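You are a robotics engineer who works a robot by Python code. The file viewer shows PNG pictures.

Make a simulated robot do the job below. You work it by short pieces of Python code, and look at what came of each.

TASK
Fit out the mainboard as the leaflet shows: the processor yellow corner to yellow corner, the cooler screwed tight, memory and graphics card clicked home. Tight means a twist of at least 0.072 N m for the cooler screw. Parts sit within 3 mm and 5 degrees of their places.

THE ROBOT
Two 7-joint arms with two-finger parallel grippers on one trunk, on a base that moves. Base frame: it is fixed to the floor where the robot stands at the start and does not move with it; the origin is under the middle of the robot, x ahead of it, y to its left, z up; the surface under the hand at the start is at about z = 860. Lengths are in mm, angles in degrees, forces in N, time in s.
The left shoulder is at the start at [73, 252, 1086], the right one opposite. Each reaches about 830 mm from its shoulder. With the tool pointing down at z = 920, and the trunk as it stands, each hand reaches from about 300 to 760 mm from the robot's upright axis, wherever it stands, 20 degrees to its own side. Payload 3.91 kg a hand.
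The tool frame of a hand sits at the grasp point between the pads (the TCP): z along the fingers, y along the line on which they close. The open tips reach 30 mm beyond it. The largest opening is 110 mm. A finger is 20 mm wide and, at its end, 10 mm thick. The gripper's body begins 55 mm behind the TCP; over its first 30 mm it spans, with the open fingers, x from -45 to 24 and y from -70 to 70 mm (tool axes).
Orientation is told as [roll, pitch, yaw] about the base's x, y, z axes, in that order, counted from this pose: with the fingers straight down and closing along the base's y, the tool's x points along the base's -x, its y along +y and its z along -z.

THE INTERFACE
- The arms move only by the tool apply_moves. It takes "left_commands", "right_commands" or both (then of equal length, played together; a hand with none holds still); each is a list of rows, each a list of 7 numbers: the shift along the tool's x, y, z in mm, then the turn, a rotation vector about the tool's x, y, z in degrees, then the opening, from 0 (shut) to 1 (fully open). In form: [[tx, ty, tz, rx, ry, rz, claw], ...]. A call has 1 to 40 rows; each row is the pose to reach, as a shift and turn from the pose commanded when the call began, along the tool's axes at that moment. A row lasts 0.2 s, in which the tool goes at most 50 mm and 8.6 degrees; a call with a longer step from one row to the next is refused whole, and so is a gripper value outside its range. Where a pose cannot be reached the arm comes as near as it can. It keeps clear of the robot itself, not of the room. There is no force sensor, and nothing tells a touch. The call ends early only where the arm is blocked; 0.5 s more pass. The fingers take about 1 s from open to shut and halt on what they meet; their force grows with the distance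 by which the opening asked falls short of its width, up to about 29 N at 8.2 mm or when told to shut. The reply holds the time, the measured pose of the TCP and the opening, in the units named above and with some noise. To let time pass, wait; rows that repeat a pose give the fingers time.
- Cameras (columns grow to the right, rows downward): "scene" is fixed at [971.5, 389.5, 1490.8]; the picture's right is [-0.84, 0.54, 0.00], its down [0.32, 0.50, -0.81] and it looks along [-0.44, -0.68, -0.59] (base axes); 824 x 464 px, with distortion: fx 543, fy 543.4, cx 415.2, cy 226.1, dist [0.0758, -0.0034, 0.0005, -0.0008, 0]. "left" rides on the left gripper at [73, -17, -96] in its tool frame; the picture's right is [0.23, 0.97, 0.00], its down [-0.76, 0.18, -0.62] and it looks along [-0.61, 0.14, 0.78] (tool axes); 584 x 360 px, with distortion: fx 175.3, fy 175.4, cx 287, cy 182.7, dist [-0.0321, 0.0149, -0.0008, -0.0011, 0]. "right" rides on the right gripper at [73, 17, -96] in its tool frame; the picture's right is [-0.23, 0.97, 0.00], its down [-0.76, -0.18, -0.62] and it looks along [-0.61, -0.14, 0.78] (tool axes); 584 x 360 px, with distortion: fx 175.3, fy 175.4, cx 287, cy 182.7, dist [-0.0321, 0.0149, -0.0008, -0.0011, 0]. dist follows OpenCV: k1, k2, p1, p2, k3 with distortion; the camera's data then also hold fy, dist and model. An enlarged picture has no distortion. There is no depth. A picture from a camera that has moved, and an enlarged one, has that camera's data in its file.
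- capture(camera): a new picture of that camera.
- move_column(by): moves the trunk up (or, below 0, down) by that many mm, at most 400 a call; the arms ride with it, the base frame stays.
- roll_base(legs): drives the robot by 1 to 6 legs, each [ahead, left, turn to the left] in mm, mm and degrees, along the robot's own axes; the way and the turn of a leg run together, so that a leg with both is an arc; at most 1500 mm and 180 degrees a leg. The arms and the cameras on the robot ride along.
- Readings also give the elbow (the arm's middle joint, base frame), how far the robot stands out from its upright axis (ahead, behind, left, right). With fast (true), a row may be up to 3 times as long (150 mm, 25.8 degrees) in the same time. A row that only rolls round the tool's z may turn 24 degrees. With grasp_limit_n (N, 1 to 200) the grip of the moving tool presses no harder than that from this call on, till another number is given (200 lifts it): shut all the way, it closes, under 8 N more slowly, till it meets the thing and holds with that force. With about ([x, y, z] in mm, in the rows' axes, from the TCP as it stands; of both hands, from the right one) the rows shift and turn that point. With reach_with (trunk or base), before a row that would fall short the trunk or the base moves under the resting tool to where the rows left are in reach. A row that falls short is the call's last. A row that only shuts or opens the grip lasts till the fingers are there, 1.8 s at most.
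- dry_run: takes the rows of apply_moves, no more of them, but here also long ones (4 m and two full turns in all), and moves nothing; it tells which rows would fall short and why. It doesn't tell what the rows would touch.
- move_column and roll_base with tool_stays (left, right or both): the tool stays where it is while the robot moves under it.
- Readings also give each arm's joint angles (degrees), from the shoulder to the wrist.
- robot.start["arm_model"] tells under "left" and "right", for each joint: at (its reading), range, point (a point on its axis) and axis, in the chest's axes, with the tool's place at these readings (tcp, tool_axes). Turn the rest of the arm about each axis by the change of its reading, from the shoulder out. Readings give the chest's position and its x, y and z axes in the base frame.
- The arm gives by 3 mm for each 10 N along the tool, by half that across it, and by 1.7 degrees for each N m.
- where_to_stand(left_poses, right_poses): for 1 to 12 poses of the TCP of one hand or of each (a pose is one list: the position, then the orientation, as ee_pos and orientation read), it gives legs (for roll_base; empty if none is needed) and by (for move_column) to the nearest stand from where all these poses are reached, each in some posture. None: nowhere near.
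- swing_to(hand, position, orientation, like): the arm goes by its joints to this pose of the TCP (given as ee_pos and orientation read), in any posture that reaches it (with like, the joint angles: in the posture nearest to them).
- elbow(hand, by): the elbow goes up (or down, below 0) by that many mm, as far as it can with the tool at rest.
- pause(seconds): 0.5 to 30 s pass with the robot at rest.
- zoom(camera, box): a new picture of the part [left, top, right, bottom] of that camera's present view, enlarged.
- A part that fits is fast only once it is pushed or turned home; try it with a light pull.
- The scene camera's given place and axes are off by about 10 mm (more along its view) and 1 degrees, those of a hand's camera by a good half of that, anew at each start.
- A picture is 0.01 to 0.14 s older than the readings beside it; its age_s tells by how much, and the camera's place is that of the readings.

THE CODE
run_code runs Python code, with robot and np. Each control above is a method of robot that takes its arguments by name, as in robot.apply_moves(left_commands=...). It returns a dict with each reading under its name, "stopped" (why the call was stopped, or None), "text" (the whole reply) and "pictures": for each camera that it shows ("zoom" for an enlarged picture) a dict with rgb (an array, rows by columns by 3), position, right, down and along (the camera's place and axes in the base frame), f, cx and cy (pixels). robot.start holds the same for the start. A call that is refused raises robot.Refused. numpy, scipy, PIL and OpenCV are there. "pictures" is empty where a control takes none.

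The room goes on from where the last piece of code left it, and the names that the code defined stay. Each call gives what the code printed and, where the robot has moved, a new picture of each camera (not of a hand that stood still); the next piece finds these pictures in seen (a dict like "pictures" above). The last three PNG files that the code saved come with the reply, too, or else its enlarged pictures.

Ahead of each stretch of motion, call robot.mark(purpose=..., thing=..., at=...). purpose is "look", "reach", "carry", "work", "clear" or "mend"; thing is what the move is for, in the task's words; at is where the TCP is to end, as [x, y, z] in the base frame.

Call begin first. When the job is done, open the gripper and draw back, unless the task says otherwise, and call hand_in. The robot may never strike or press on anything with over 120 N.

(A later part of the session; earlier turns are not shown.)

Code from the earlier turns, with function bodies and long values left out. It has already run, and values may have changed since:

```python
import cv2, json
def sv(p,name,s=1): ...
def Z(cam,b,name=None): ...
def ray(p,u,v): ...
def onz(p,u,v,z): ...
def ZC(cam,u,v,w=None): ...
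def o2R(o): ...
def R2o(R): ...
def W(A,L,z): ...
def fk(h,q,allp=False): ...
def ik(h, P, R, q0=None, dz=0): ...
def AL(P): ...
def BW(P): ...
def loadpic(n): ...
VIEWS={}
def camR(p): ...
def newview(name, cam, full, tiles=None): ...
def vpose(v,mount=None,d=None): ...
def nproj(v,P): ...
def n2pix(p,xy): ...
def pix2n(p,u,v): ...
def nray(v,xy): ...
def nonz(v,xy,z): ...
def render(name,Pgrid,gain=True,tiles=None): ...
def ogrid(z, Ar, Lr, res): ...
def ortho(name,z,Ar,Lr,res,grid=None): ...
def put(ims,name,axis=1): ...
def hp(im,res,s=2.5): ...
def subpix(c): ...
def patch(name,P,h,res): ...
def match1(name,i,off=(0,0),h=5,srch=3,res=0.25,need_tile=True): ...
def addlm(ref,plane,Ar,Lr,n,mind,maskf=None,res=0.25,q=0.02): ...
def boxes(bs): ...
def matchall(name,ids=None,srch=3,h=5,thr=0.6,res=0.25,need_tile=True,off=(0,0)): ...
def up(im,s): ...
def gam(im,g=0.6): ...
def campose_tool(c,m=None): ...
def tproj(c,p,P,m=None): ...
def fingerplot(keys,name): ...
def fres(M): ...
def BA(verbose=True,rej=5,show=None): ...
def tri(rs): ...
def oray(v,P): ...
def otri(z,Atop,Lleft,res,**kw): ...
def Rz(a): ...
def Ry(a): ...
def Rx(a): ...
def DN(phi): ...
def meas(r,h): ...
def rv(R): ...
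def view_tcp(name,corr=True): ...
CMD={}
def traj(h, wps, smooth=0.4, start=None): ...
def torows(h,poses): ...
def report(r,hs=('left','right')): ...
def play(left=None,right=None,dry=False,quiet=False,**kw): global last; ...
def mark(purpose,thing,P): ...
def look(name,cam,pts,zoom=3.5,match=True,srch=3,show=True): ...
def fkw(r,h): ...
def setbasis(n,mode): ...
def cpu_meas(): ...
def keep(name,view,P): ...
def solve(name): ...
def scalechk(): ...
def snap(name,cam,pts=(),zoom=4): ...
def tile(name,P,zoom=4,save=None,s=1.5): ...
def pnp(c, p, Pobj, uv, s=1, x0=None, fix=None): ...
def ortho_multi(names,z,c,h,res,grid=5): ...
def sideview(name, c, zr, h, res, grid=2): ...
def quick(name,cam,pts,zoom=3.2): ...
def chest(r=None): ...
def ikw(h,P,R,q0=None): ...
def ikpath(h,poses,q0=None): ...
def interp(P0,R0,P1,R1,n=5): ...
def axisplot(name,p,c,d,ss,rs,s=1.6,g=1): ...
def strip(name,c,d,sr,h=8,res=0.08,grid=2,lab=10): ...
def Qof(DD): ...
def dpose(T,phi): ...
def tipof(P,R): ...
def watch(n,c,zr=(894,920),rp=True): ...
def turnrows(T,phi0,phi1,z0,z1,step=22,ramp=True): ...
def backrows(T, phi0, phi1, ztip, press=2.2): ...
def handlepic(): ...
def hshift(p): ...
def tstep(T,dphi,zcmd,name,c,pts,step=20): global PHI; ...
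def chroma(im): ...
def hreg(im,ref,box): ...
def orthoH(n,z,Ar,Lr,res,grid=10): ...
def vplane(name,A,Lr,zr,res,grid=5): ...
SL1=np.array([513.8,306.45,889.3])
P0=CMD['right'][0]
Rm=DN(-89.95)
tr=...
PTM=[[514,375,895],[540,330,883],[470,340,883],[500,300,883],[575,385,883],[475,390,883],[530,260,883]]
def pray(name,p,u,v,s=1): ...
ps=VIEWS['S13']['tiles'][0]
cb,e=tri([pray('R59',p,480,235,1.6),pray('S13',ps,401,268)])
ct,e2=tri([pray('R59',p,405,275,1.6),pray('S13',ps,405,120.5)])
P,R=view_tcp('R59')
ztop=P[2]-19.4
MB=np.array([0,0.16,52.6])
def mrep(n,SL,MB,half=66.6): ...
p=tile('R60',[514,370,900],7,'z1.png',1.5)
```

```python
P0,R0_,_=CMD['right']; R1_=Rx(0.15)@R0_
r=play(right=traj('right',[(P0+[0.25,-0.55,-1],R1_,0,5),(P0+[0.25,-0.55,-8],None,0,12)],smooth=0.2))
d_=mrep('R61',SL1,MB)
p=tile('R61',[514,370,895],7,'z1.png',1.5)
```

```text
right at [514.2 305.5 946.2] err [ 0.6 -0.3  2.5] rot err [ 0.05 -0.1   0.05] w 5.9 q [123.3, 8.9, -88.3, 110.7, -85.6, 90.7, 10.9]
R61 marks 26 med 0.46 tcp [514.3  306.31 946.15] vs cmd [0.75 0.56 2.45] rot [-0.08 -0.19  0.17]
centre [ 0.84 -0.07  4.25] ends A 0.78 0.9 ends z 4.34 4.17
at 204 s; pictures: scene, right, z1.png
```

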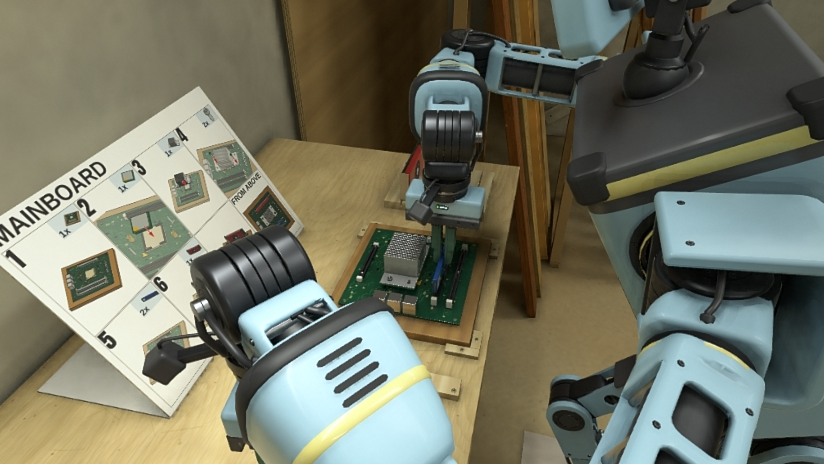

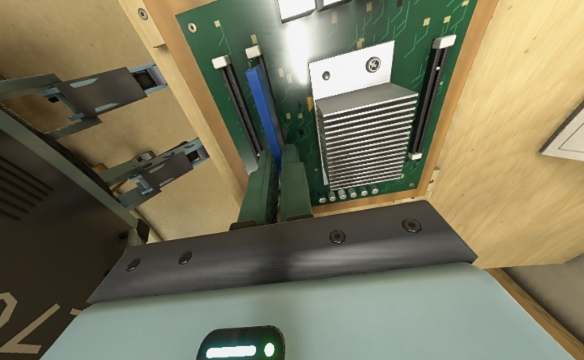

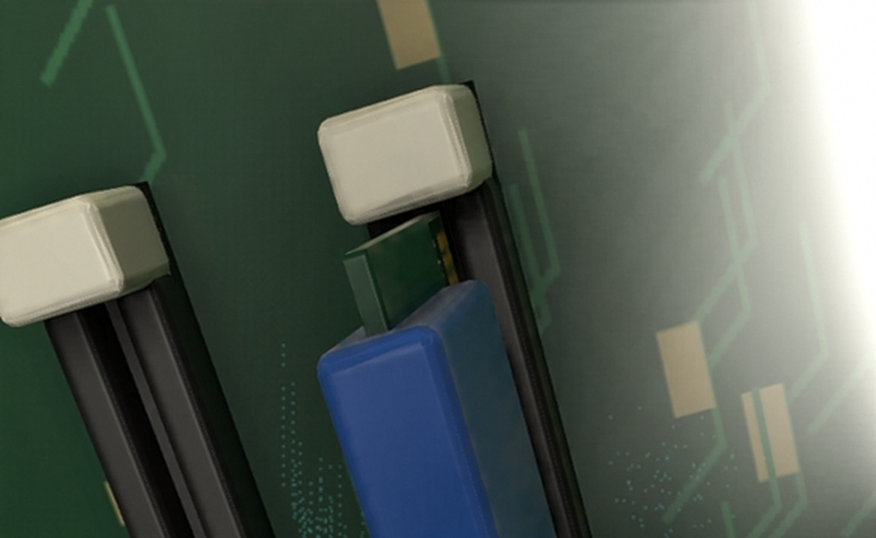

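```python
snap('S14','scene',[[514,368,900],[514,245,900]],12)
put([VIEWS['S14']['tiles'][i]['rgb'][:,100:724] for i in range(2)],'z0.png')
def toolview(name,y,xr,zr,res):
    P,R=view_tcp(name); x=np.arange(xr[1],xr[0],-res); yy=np.arange(y[1],y[0],-res); G=P+x[None,:,None]*R[:,0]+yy[:,None,None]*R[:,1]+zr*R[:,2]; return render(name,G)[0]
put([toolview(n,(-8,10),(20,76),19.4,0.05) for n in ('R59','R60','R61')],'z1.png',0)
```

```text
at 204 s; pictures: z0.png, z1.png
```

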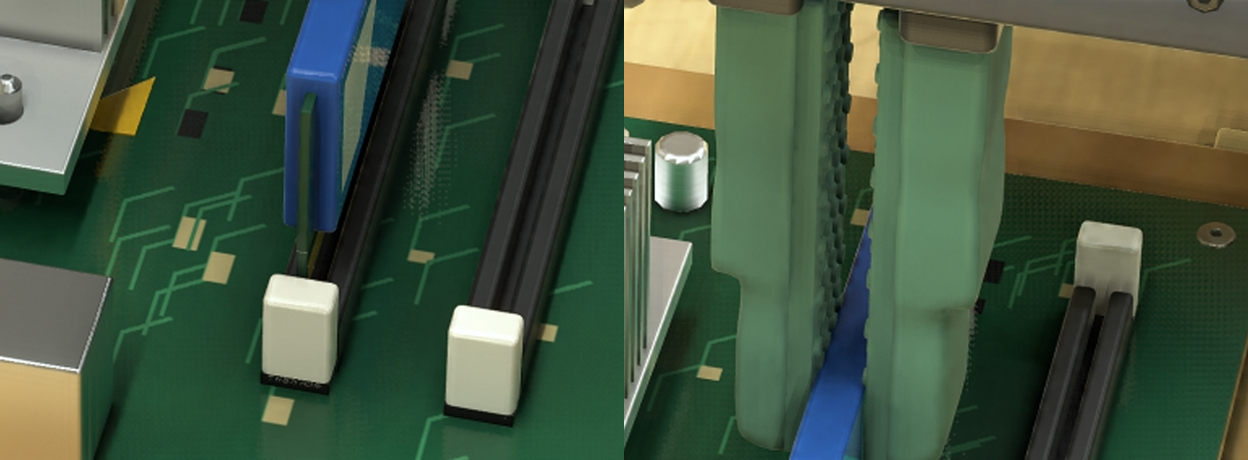

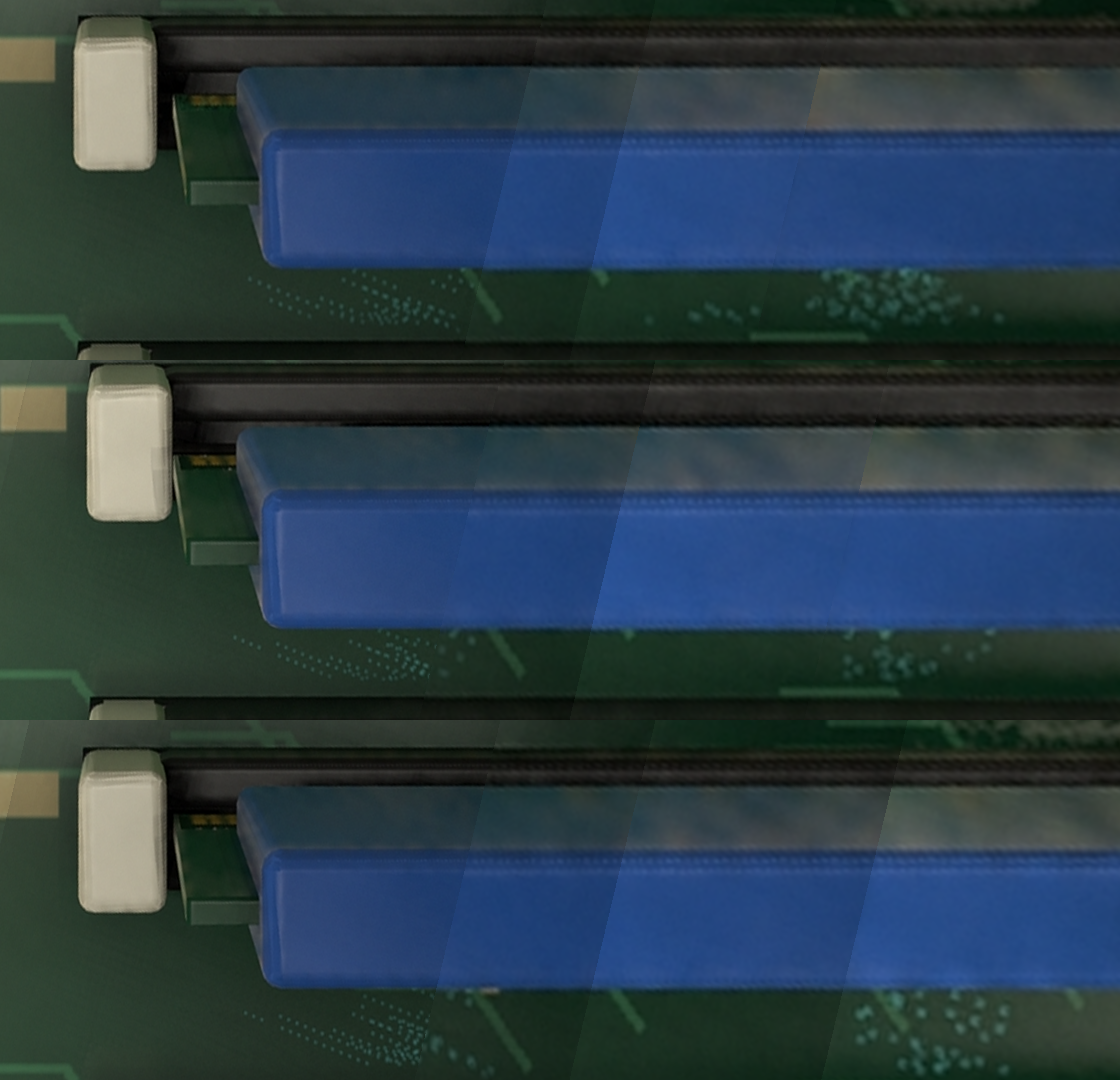

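```python
P0,R0_,_=CMD['right']
r=play(right=[(P0+[-0.5,0.4,0.3],R0_,0),(P0+[-0.5,0.4,-0.7],R0_,0),(P0+[-0.5,0.4,-1.5],R0_,0)])
d_=mrep('R62',SL1,MB)
p=tile('R62',[514,370,895],7,'z1.png',1.5)
```

```text
right at [513.  306.1 943.5] err [-0.  -0.   1.3] rot err [-0.05 -0.1   0.05] w 5.9 q [123.3, 8.8, -88.4, 110.7, -85.8, 90.7, 11.1]
R62 marks 27 med 0.43 tcp [513.84 306.42 944.89] vs cmd [0.79 0.27 2.69] rot [-0.15 -0.21  0.15]
centre [ 0.39 -0.03  2.99] ends A 0.36 0.42 ends z 2.99 2.99
at 205 s; pictures: scene, z1.png
```

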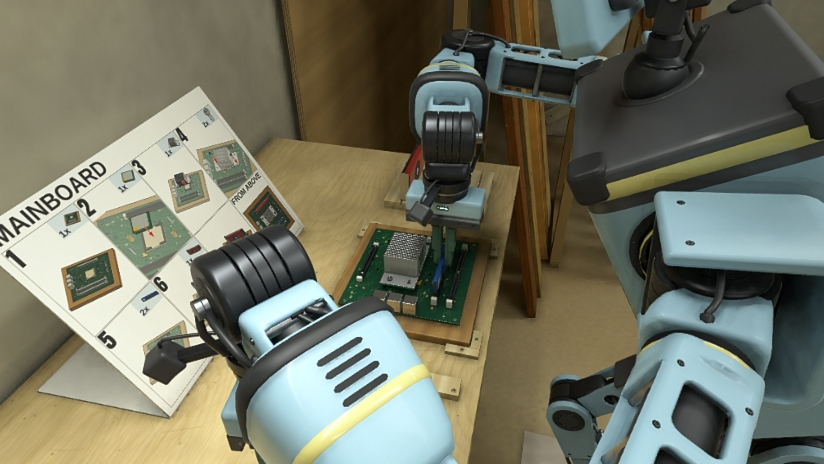

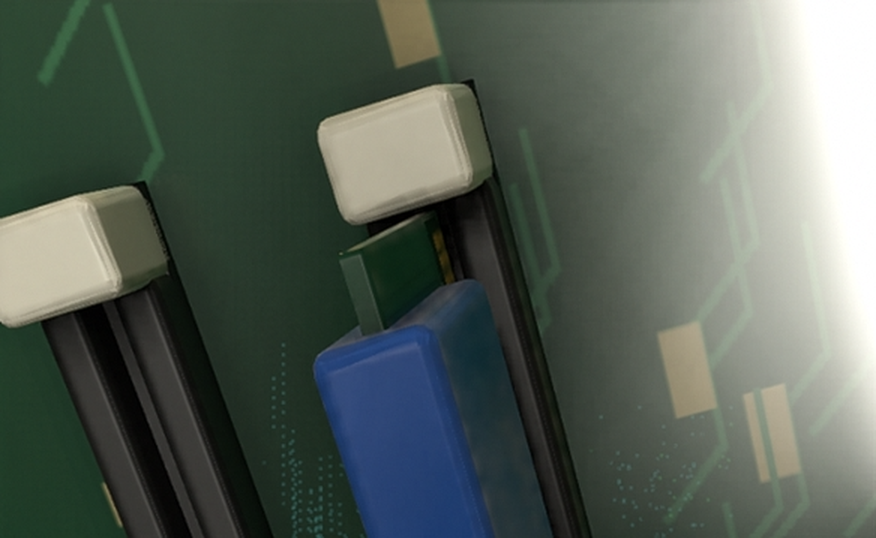

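```python
P0,R0_,_=CMD['right']
r=play(right=[(P0+[-0.35,0,-z],R0_,0) for z in (0.8,2,3.2,4.5)])
d_=mrep('R63',SL1,MB)
p=tile('R63',[514,370,895],7,'z1.png',1.5)
```

```text
right at [512.5 306.8 942.7] err [-0.2  0.6  5. ] rot err [-0.15 -0.3   0.15] w 5.9 q [123.0, 8.8, -88.6, 110.9, -86.2, 90.5, 11.3]
R63 marks 27 med 0.46 tcp [513.17 306.5  942.6 ] vs cmd [0.47 0.35 4.9 ] rot [-0.17 -0.39  0.17]
centre [-0.11  0.04  0.7 ] ends A -0.16 -0.05 ends z 0.68 0.72
at 206 s; pictures: scene, z1.png
```

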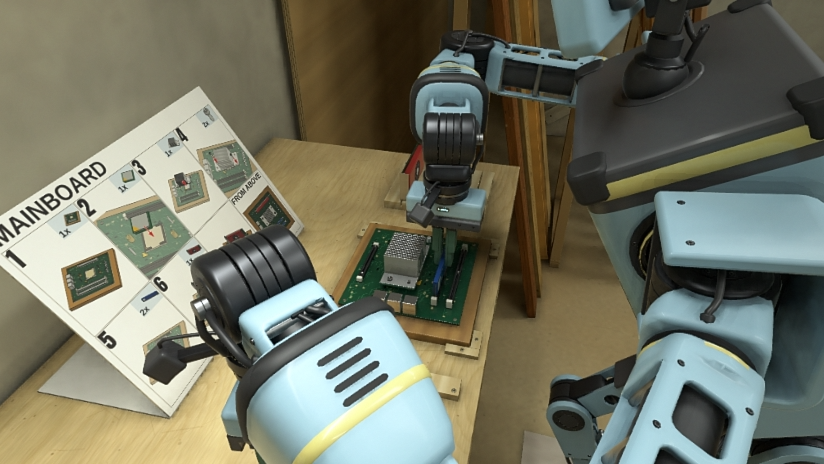

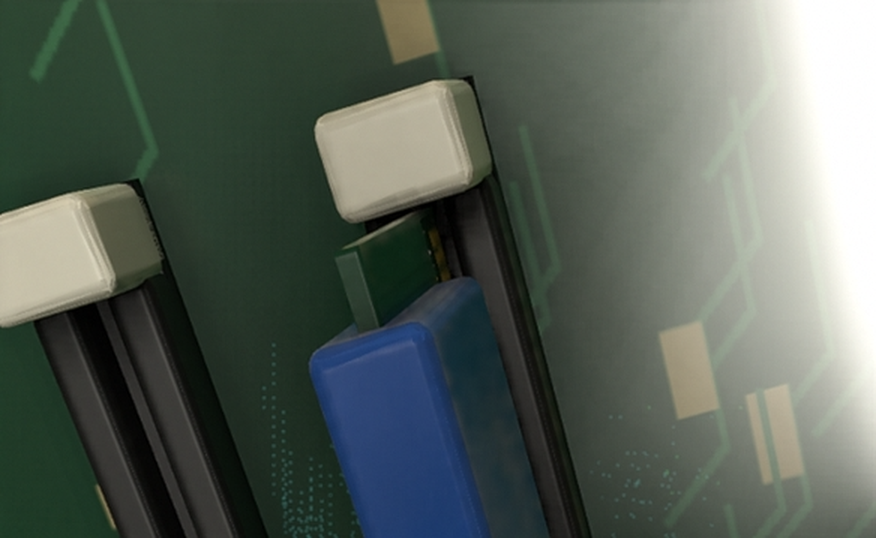

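```python
P0,R0_,_=CMD['right']
mark('work','memory',P0+[0,0,-3])
r=play(right=[(P0+[0.1,0,-z],R0_,0) for z in (1,2,3)])
d_=mrep('R64',SL1,MB)
p=tile('R64',[514,370,895],7,'z1.png',1.5)
put([toolview(n,(-8,10),(20,76),19.4,0.05) for n in ('R59','R64')],'z0.png',0)
```

```text
right at [513.5 306.4 941.1] err [0.7 0.3 6.4] rot err [-0.15 -0.3   0.15] w 5.9 q [122.9, 8.7, -88.7, 110.9, -86.4, 90.5, 11.3]
R64 marks 26 med 0.37 tcp [513.   306.53 941.6 ] vs cmd [0.2  0.38 6.9 ] rot [-0.19 -0.4   0.15]
centre [-0.27  0.04 -0.3 ] ends A -0.3 -0.24 ends z -0.34 -0.25
at 207 s; pictures: scene, z1.png, z0.png
```

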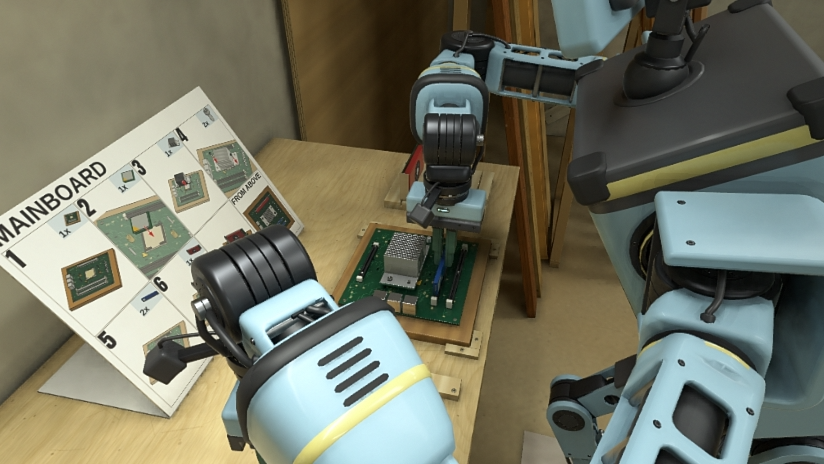

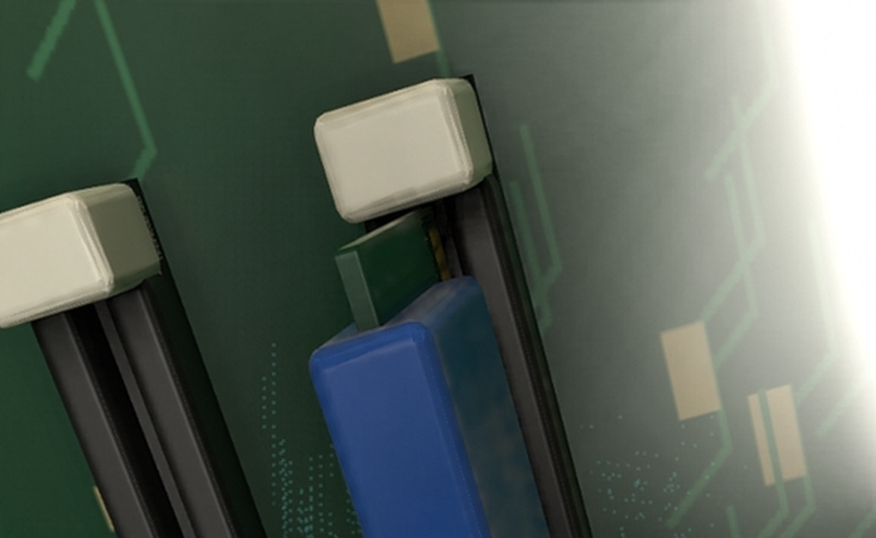

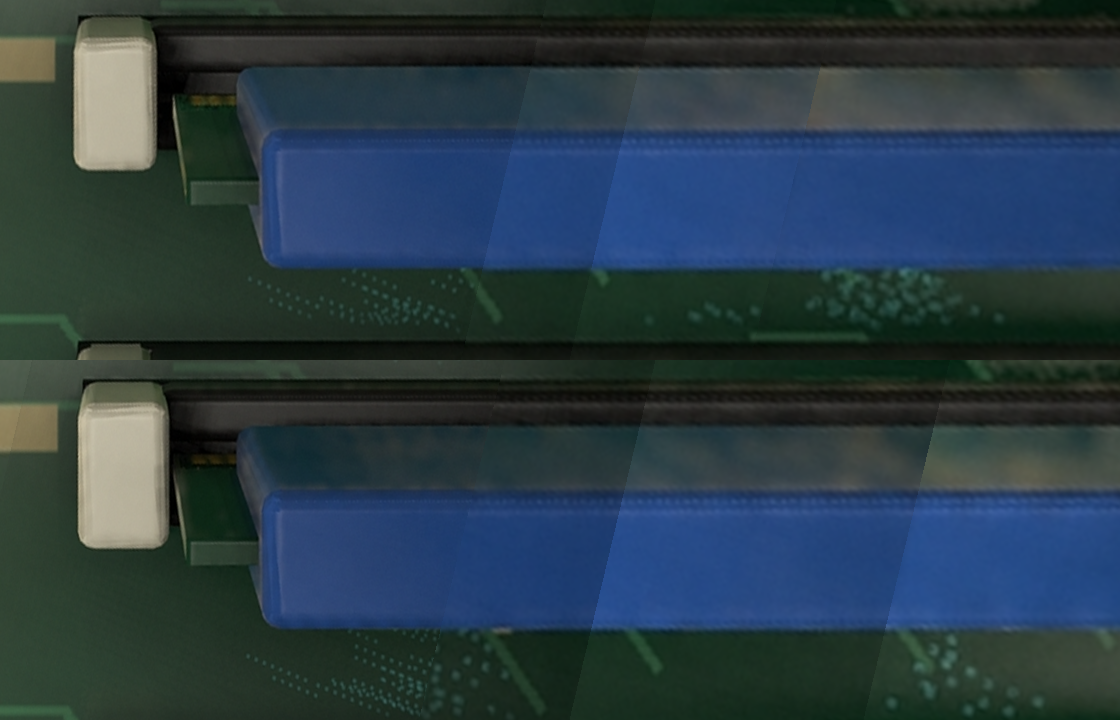

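```python
snap('S15','scene',[[513.8,306,895]],6)
tile('S15',[513.8,306,895],6,'z0.png',1.6)
mrep('R65',SL1,MB)
tile('R65',[513.8,372,895],6,'z1.png',1.6)
sv(VIEWS['R65']['full'],'z2.png',1.6)
```

```text
R65 marks 26 med 0.38 tcp [513.   306.53 941.6 ] vs cmd [0.2  0.38 6.9 ] rot [-0.19 -0.4   0.15]
centre [-0.27  0.04 -0.29] ends A -0.3 -0.24 ends z -0.34 -0.25
at 207 s; pictures: z0.png, z1.png, z2.png
```

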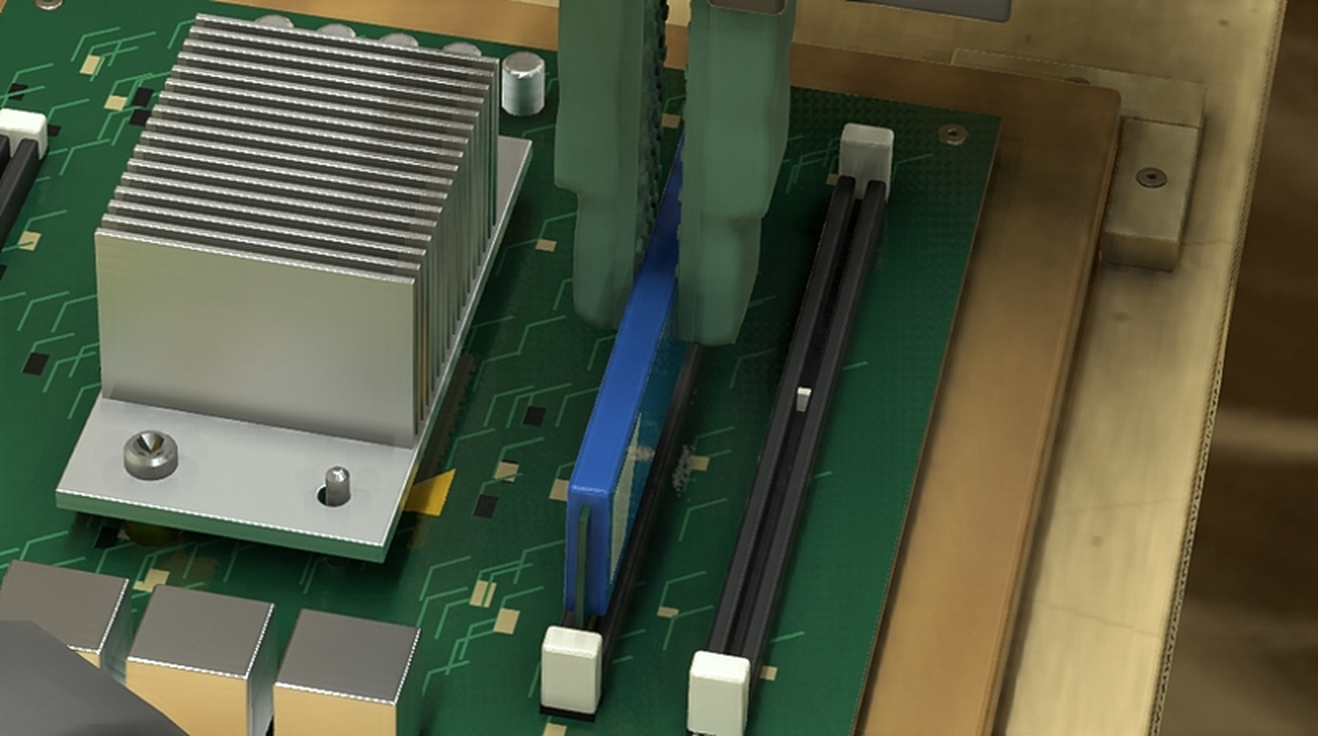

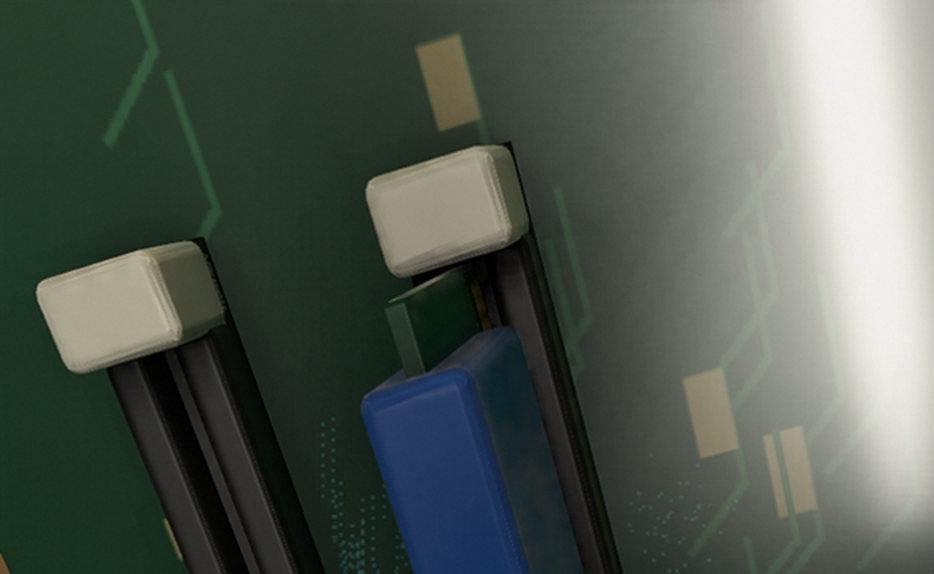

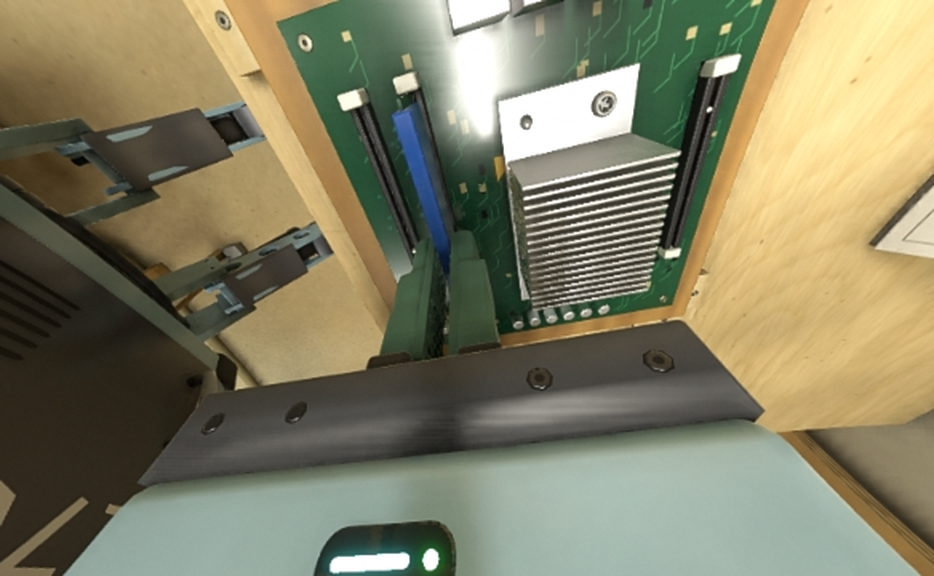

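```python
P=CMD['right'][0].copy(); P[2]-=4
mark('work','memory',[P[0],P[1],938])
play(right=traj('right',[(P,None,None,6)]))
mrep('R66',SL1,MB)
tile('R66',[513.8,372,895],6,'z1.png',1.6)
snap('S16','scene',[],6); tile('S16',[513.8,306,895],6,'z0.png',1.6)
```

```text
right at [513.3 306.6 937. ] err [0.5 0.4 6.3] rot err [-0.25 -0.2   0.15] w 5.9 q [122.5, 8.7, -89.2, 110.8, -86.8, 90.2, 11.2]
R66 marks 26 med 0.32 tcp [513.27 306.58 937.05] vs cmd [0.47 0.43 6.35] rot [-0.25 -0.26  0.16]
centre [-0.13  0.04 -4.85] ends A -0.18 -0.08 ends z -4.96 -4.73
at 208 s; pictures: scene, right, z1.png, z0.png
```

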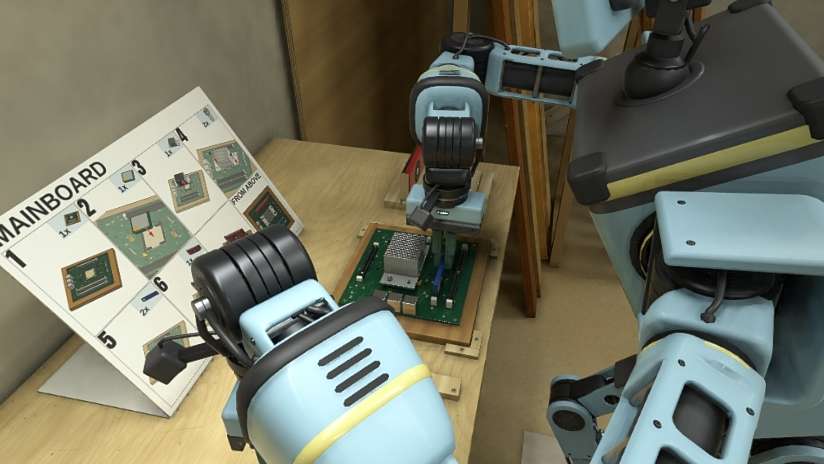

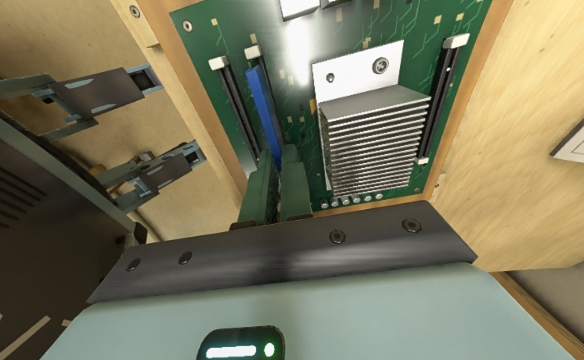

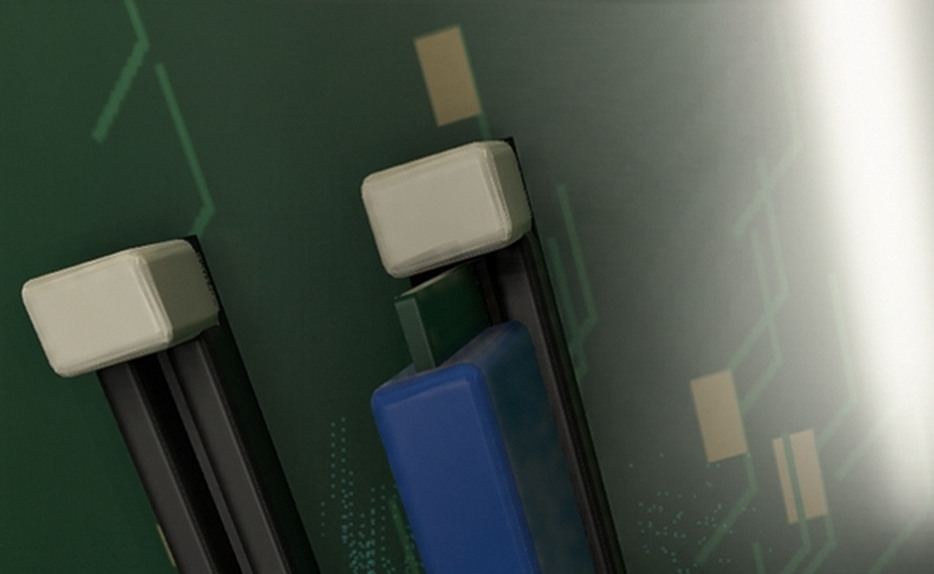

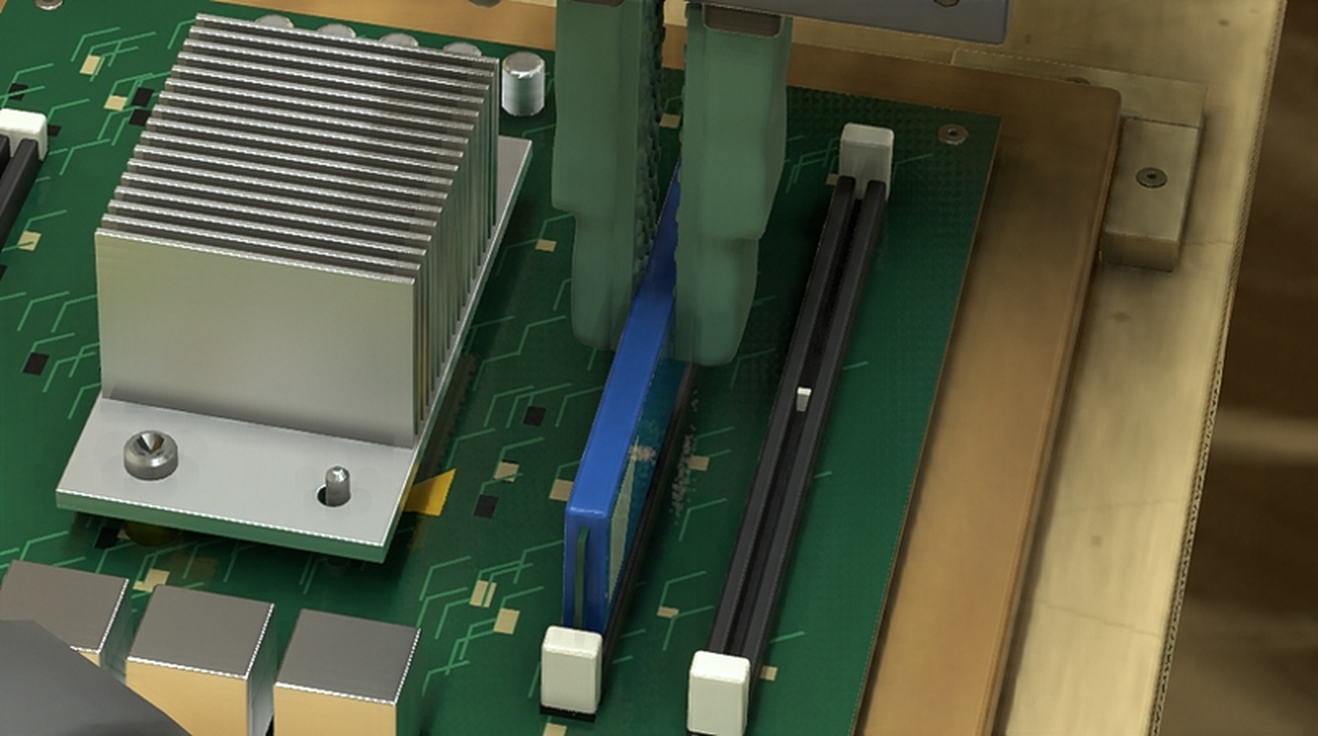

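```python
P=CMD['right'][0].copy(); P[2]-=4
play(right=traj('right',[(P,None,None,6)]))
mrep('R67',SL1,MB)
tile('R67',[513.8,372,895],6,'z1.png',1.6)
snap('S17','scene',[],6); tile('S17',[513.8,306,895],6,'z0.png',1.6)
```

```text
right at [513.  306.6 936.9] err [ 0.2  0.4 10.2] rot err [-0.25 -0.5   0.15] w 5.9 q [122.5, 8.6, -89.2, 110.9, -87.0, 90.2, 11.4]
R67 marks 25 med 0.31 tcp [512.96 306.6  936.9 ] vs cmd [ 0.16  0.45 10.2 ] rot [-0.25 -0.56  0.15]
centre [-0.16  0.06 -5.  ] ends A -0.2 -0.13 ends z -5.12 -4.87
at 209 s; pictures: scene, z1.png, z0.png
```

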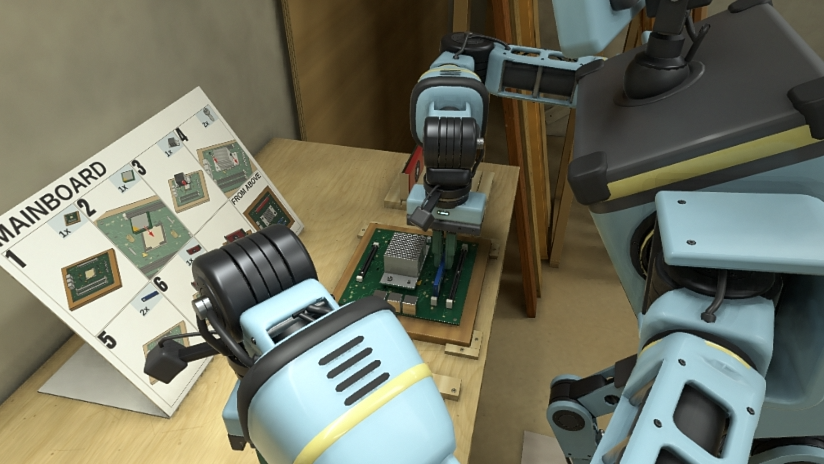

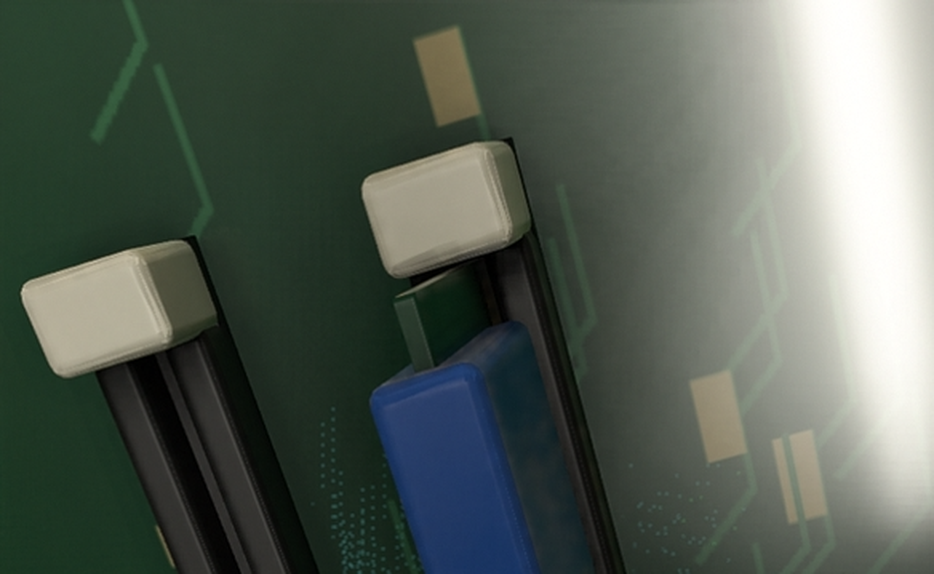

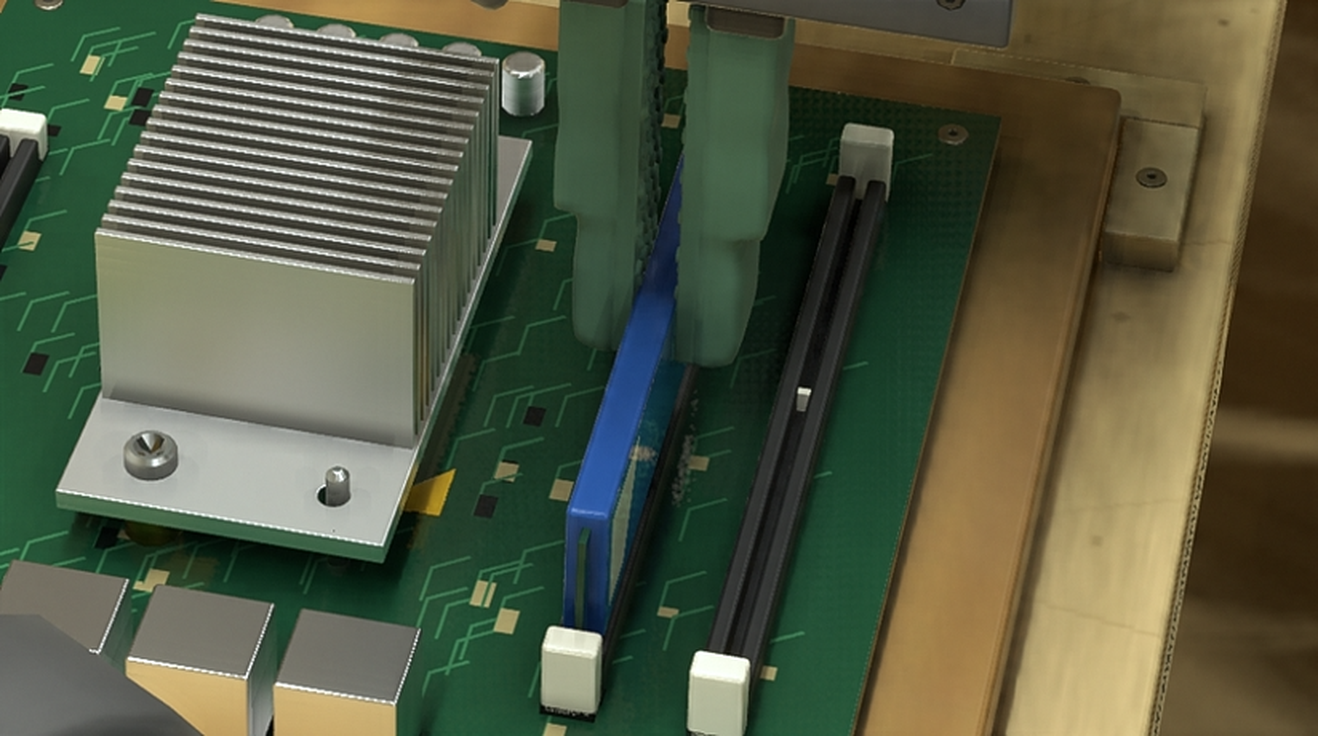

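```python
P=CMD['right'][0].copy(); P[2]=936.9+2.6; P[0]=513.4; P[1]=306.4
play(right=traj('right',[(P,None,None,20)]))
mrep('R68',SL1,MB)
tile('R68',[513.8,372,895],6,'z1.png',1.6)
tile('R68',[517,340,895],6)
put([vplane('R68',517.0,(300,385),(880,922),0.08,2)],'z2.png',0)
snap('S18','scene',[],6); tile('S18',[513.8,306,895],6,'z0.png',1.6)
```

```text
right at [513.4 306.6 936.9] err [ 0.   0.2 -2.6] rot err [-0.25  0.1   0.15] w 5.9 q [123.1, 8.7, -89.7, 110.7, -86.2, 89.6, 11.1]
R68 marks 24 med 0.32 tcp [513.43 306.62 936.97] vs cmd [ 0.03  0.22 -2.53] rot [-0.25 -0.01  0.17]
centre [-0.2   0.08 -4.93] ends A -0.25 -0.15 ends z -5.05 -4.82
at 211 s; pictures: scene, z1.png, z2.png, z0.png
```

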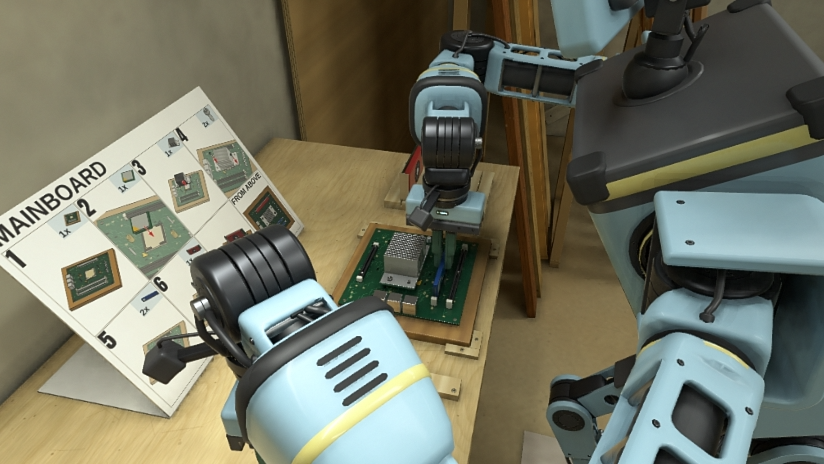

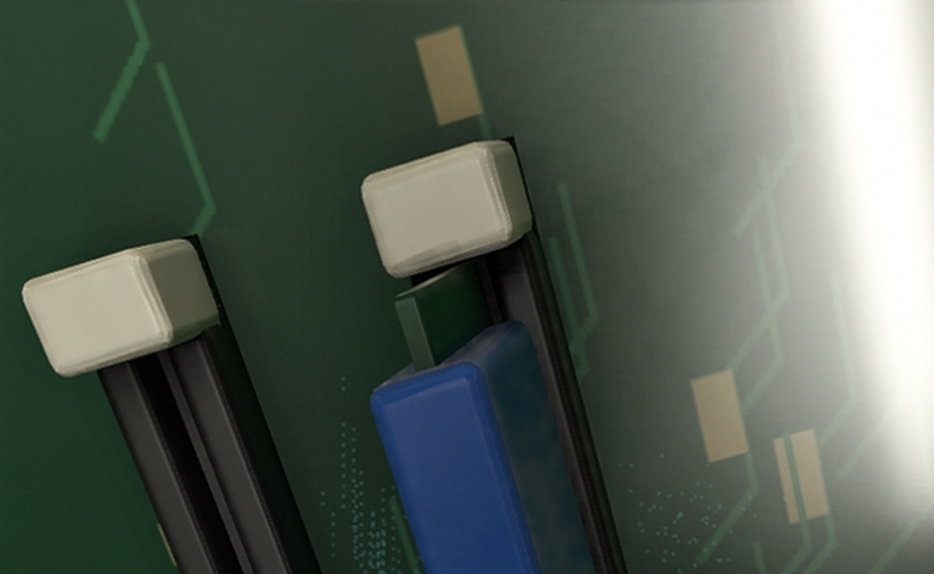

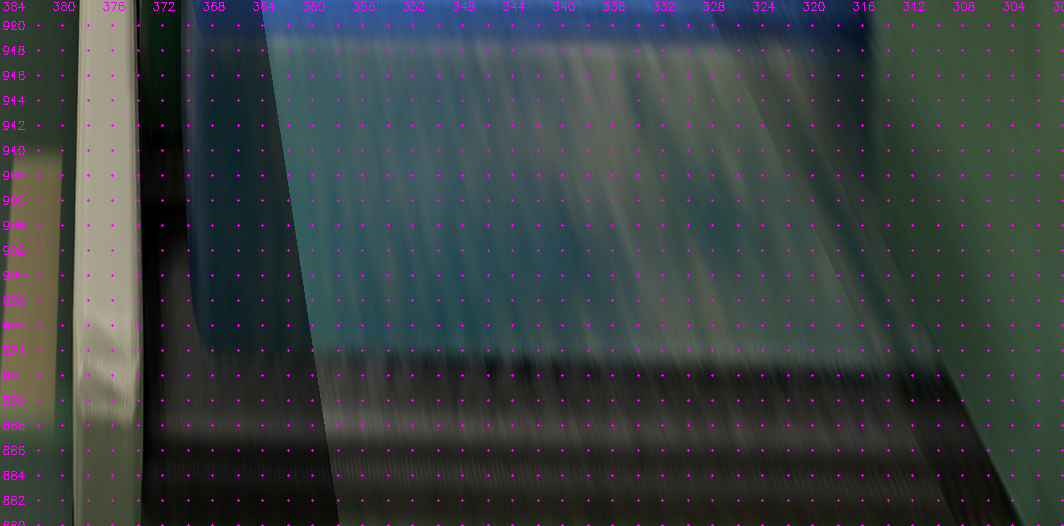

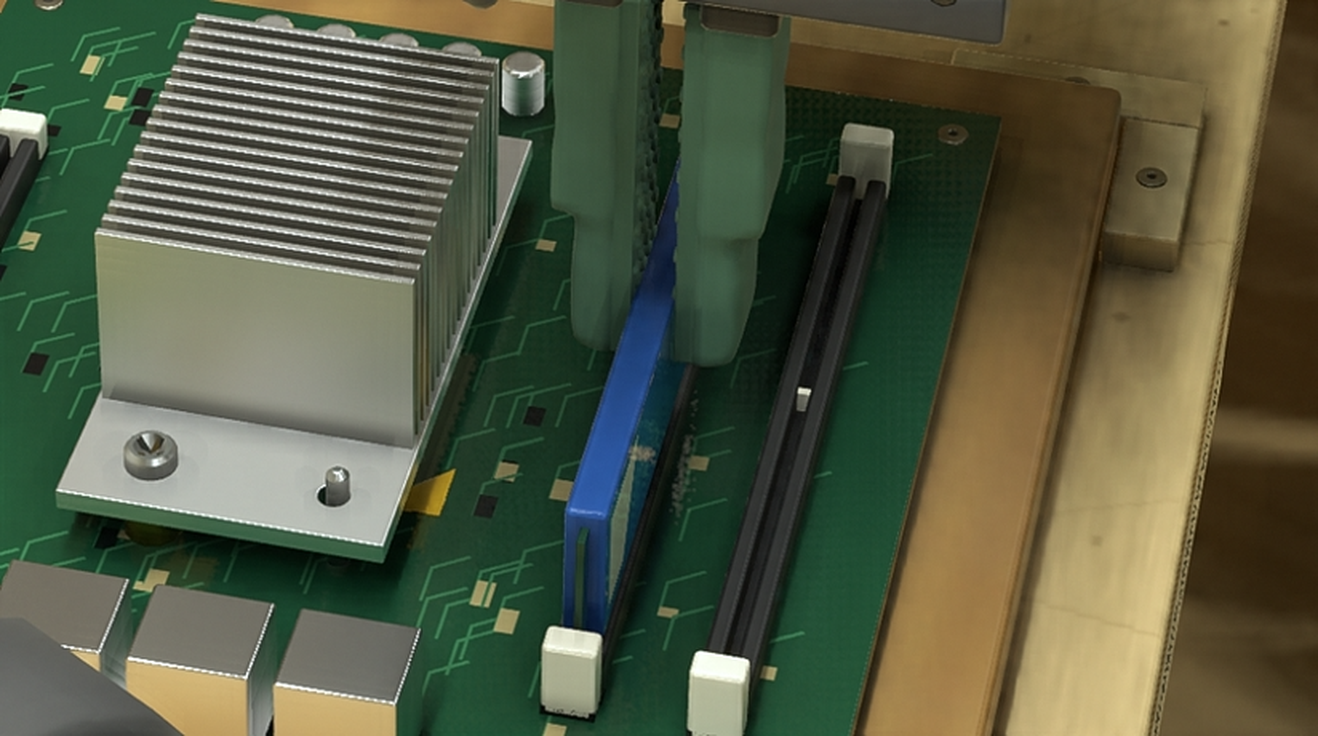

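```python
P=CMD['right'][0].copy(); P[2]=936.9+4.3
play(right=traj('right',[(P,None,None,10)],smooth=0.2))
mrep('R69',SL1,MB)
tile('R69',[513.8,372,895],6,'z1.png',1.6)
snap('S19','scene',[],6); tile('S19',[513.8,306,895],6,'z0.png',1.6)
```

```text
right at [512.9 307.7 938.8] err [-0.5  1.3 -2.4] rot err [-0.25  0.1   0.15] w 5.9 q [123.2, 8.7, -89.5, 110.7, -85.9, 89.7, 11.0]
R69 marks 26 med 0.66 tcp [513.   306.61 937.02] vs cmd [-0.4   0.21 -4.18] rot [-0.26 -0.53  0.13]
centre [-0.16  0.06 -4.87] ends A -0.17 -0.14 ends z -5.01 -4.74
at 212 s; pictures: scene, z1.png, z0.png
```

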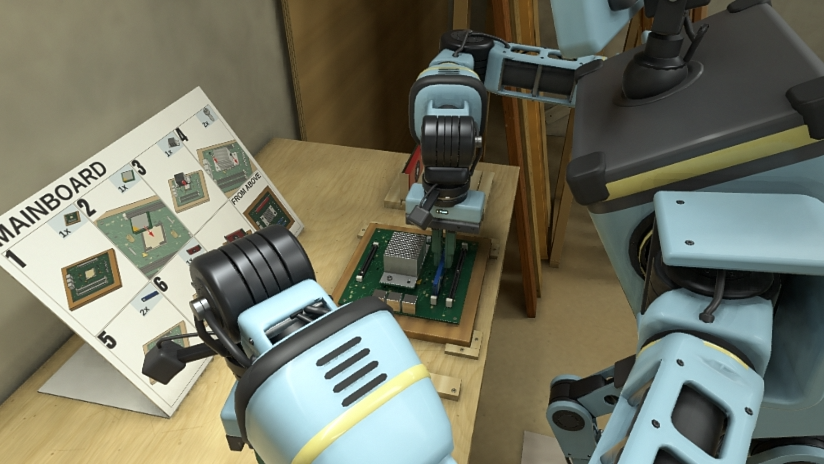

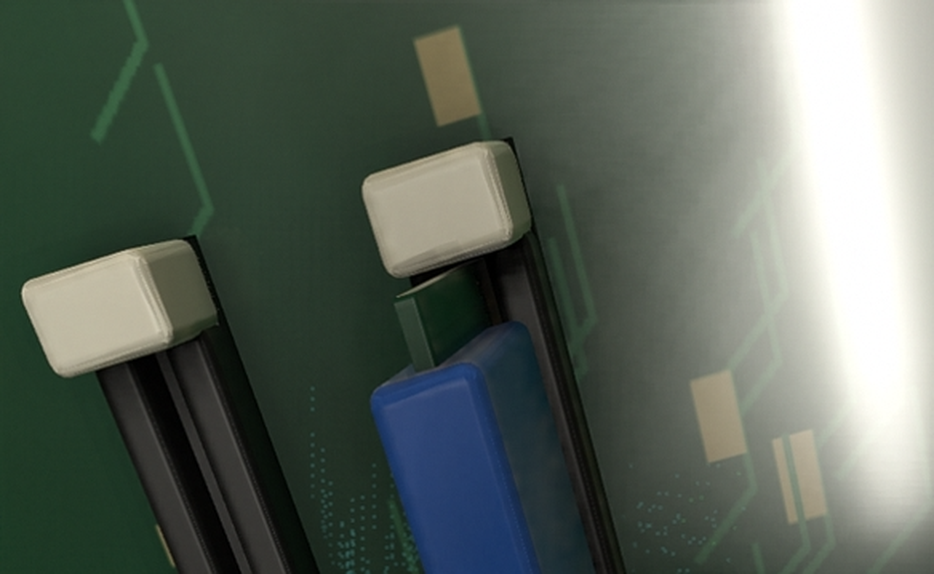

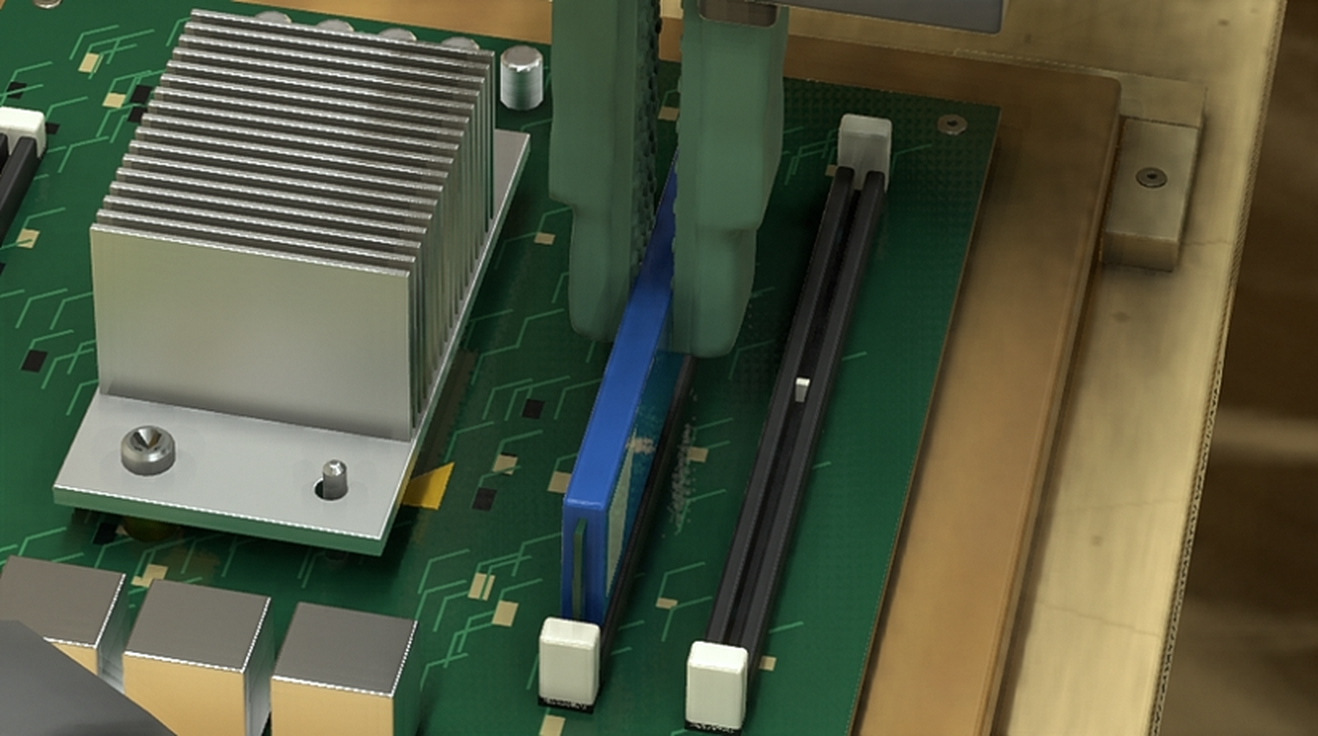

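```python
P=CMD['right'][0].copy(); P[2]=936.6
play(right=traj('right',[(P,None,None,8)],smooth=0.4))
mrep('R70',SL1,MB)
snap('S20','scene',[],6); tile('S20',[513.8,306,895],6,'z0.png',1.6)
a=VIEWS['S18']['tiles'][0]['rgb']; b=VIEWS['S20']['tiles'][0]['rgb']
ga=cv2.cvtColor(a,cv2.COLOR_RGB2GRAY).astype(np.float32); gb=cv2.cvtColor(b,cv2.COLOR_RGB2GRAY).astype(np.float32)
for (x0,y0,x1,y1) in [(20,230,280,400),(400,380,520,460),(510,60,630,140),(680,40,780,180)]:
    print(cv2.phaseCorrelate(ga[y0:y1,x0:x1],gb[y0:y1,x0:x1]))
```

```text
right at [513.5 305.6 937.2] err [ 0.1 -0.8  0.6] rot err [-0.25  0.1   0.15] w 5.9 q [123.0, 8.7, -89.7, 110.6, -86.2, 89.6, 11.0]
R70 marks 25 med 0.31 tcp [513.5  306.65 937.11] vs cmd [0.1  0.25 0.51] rot [-0.28  0.05  0.16]
centre [-0.18  0.07 -4.79] ends A -0.23 -0.14 ends z -4.94 -4.63
((-0.16700618206763806, -0.08196209056670511), 0.9610813812758207)
((-0.21316884805087, -0.2011526882484489), 0.9181546823183695)
((-0.30624649041469354, -0.12106282154407211), 0.8923506631453832)
((0.01993495267033296, -0.07879768033305368), 0.9419295790460375)
at 213 s; pictures: scene, z0.png
```

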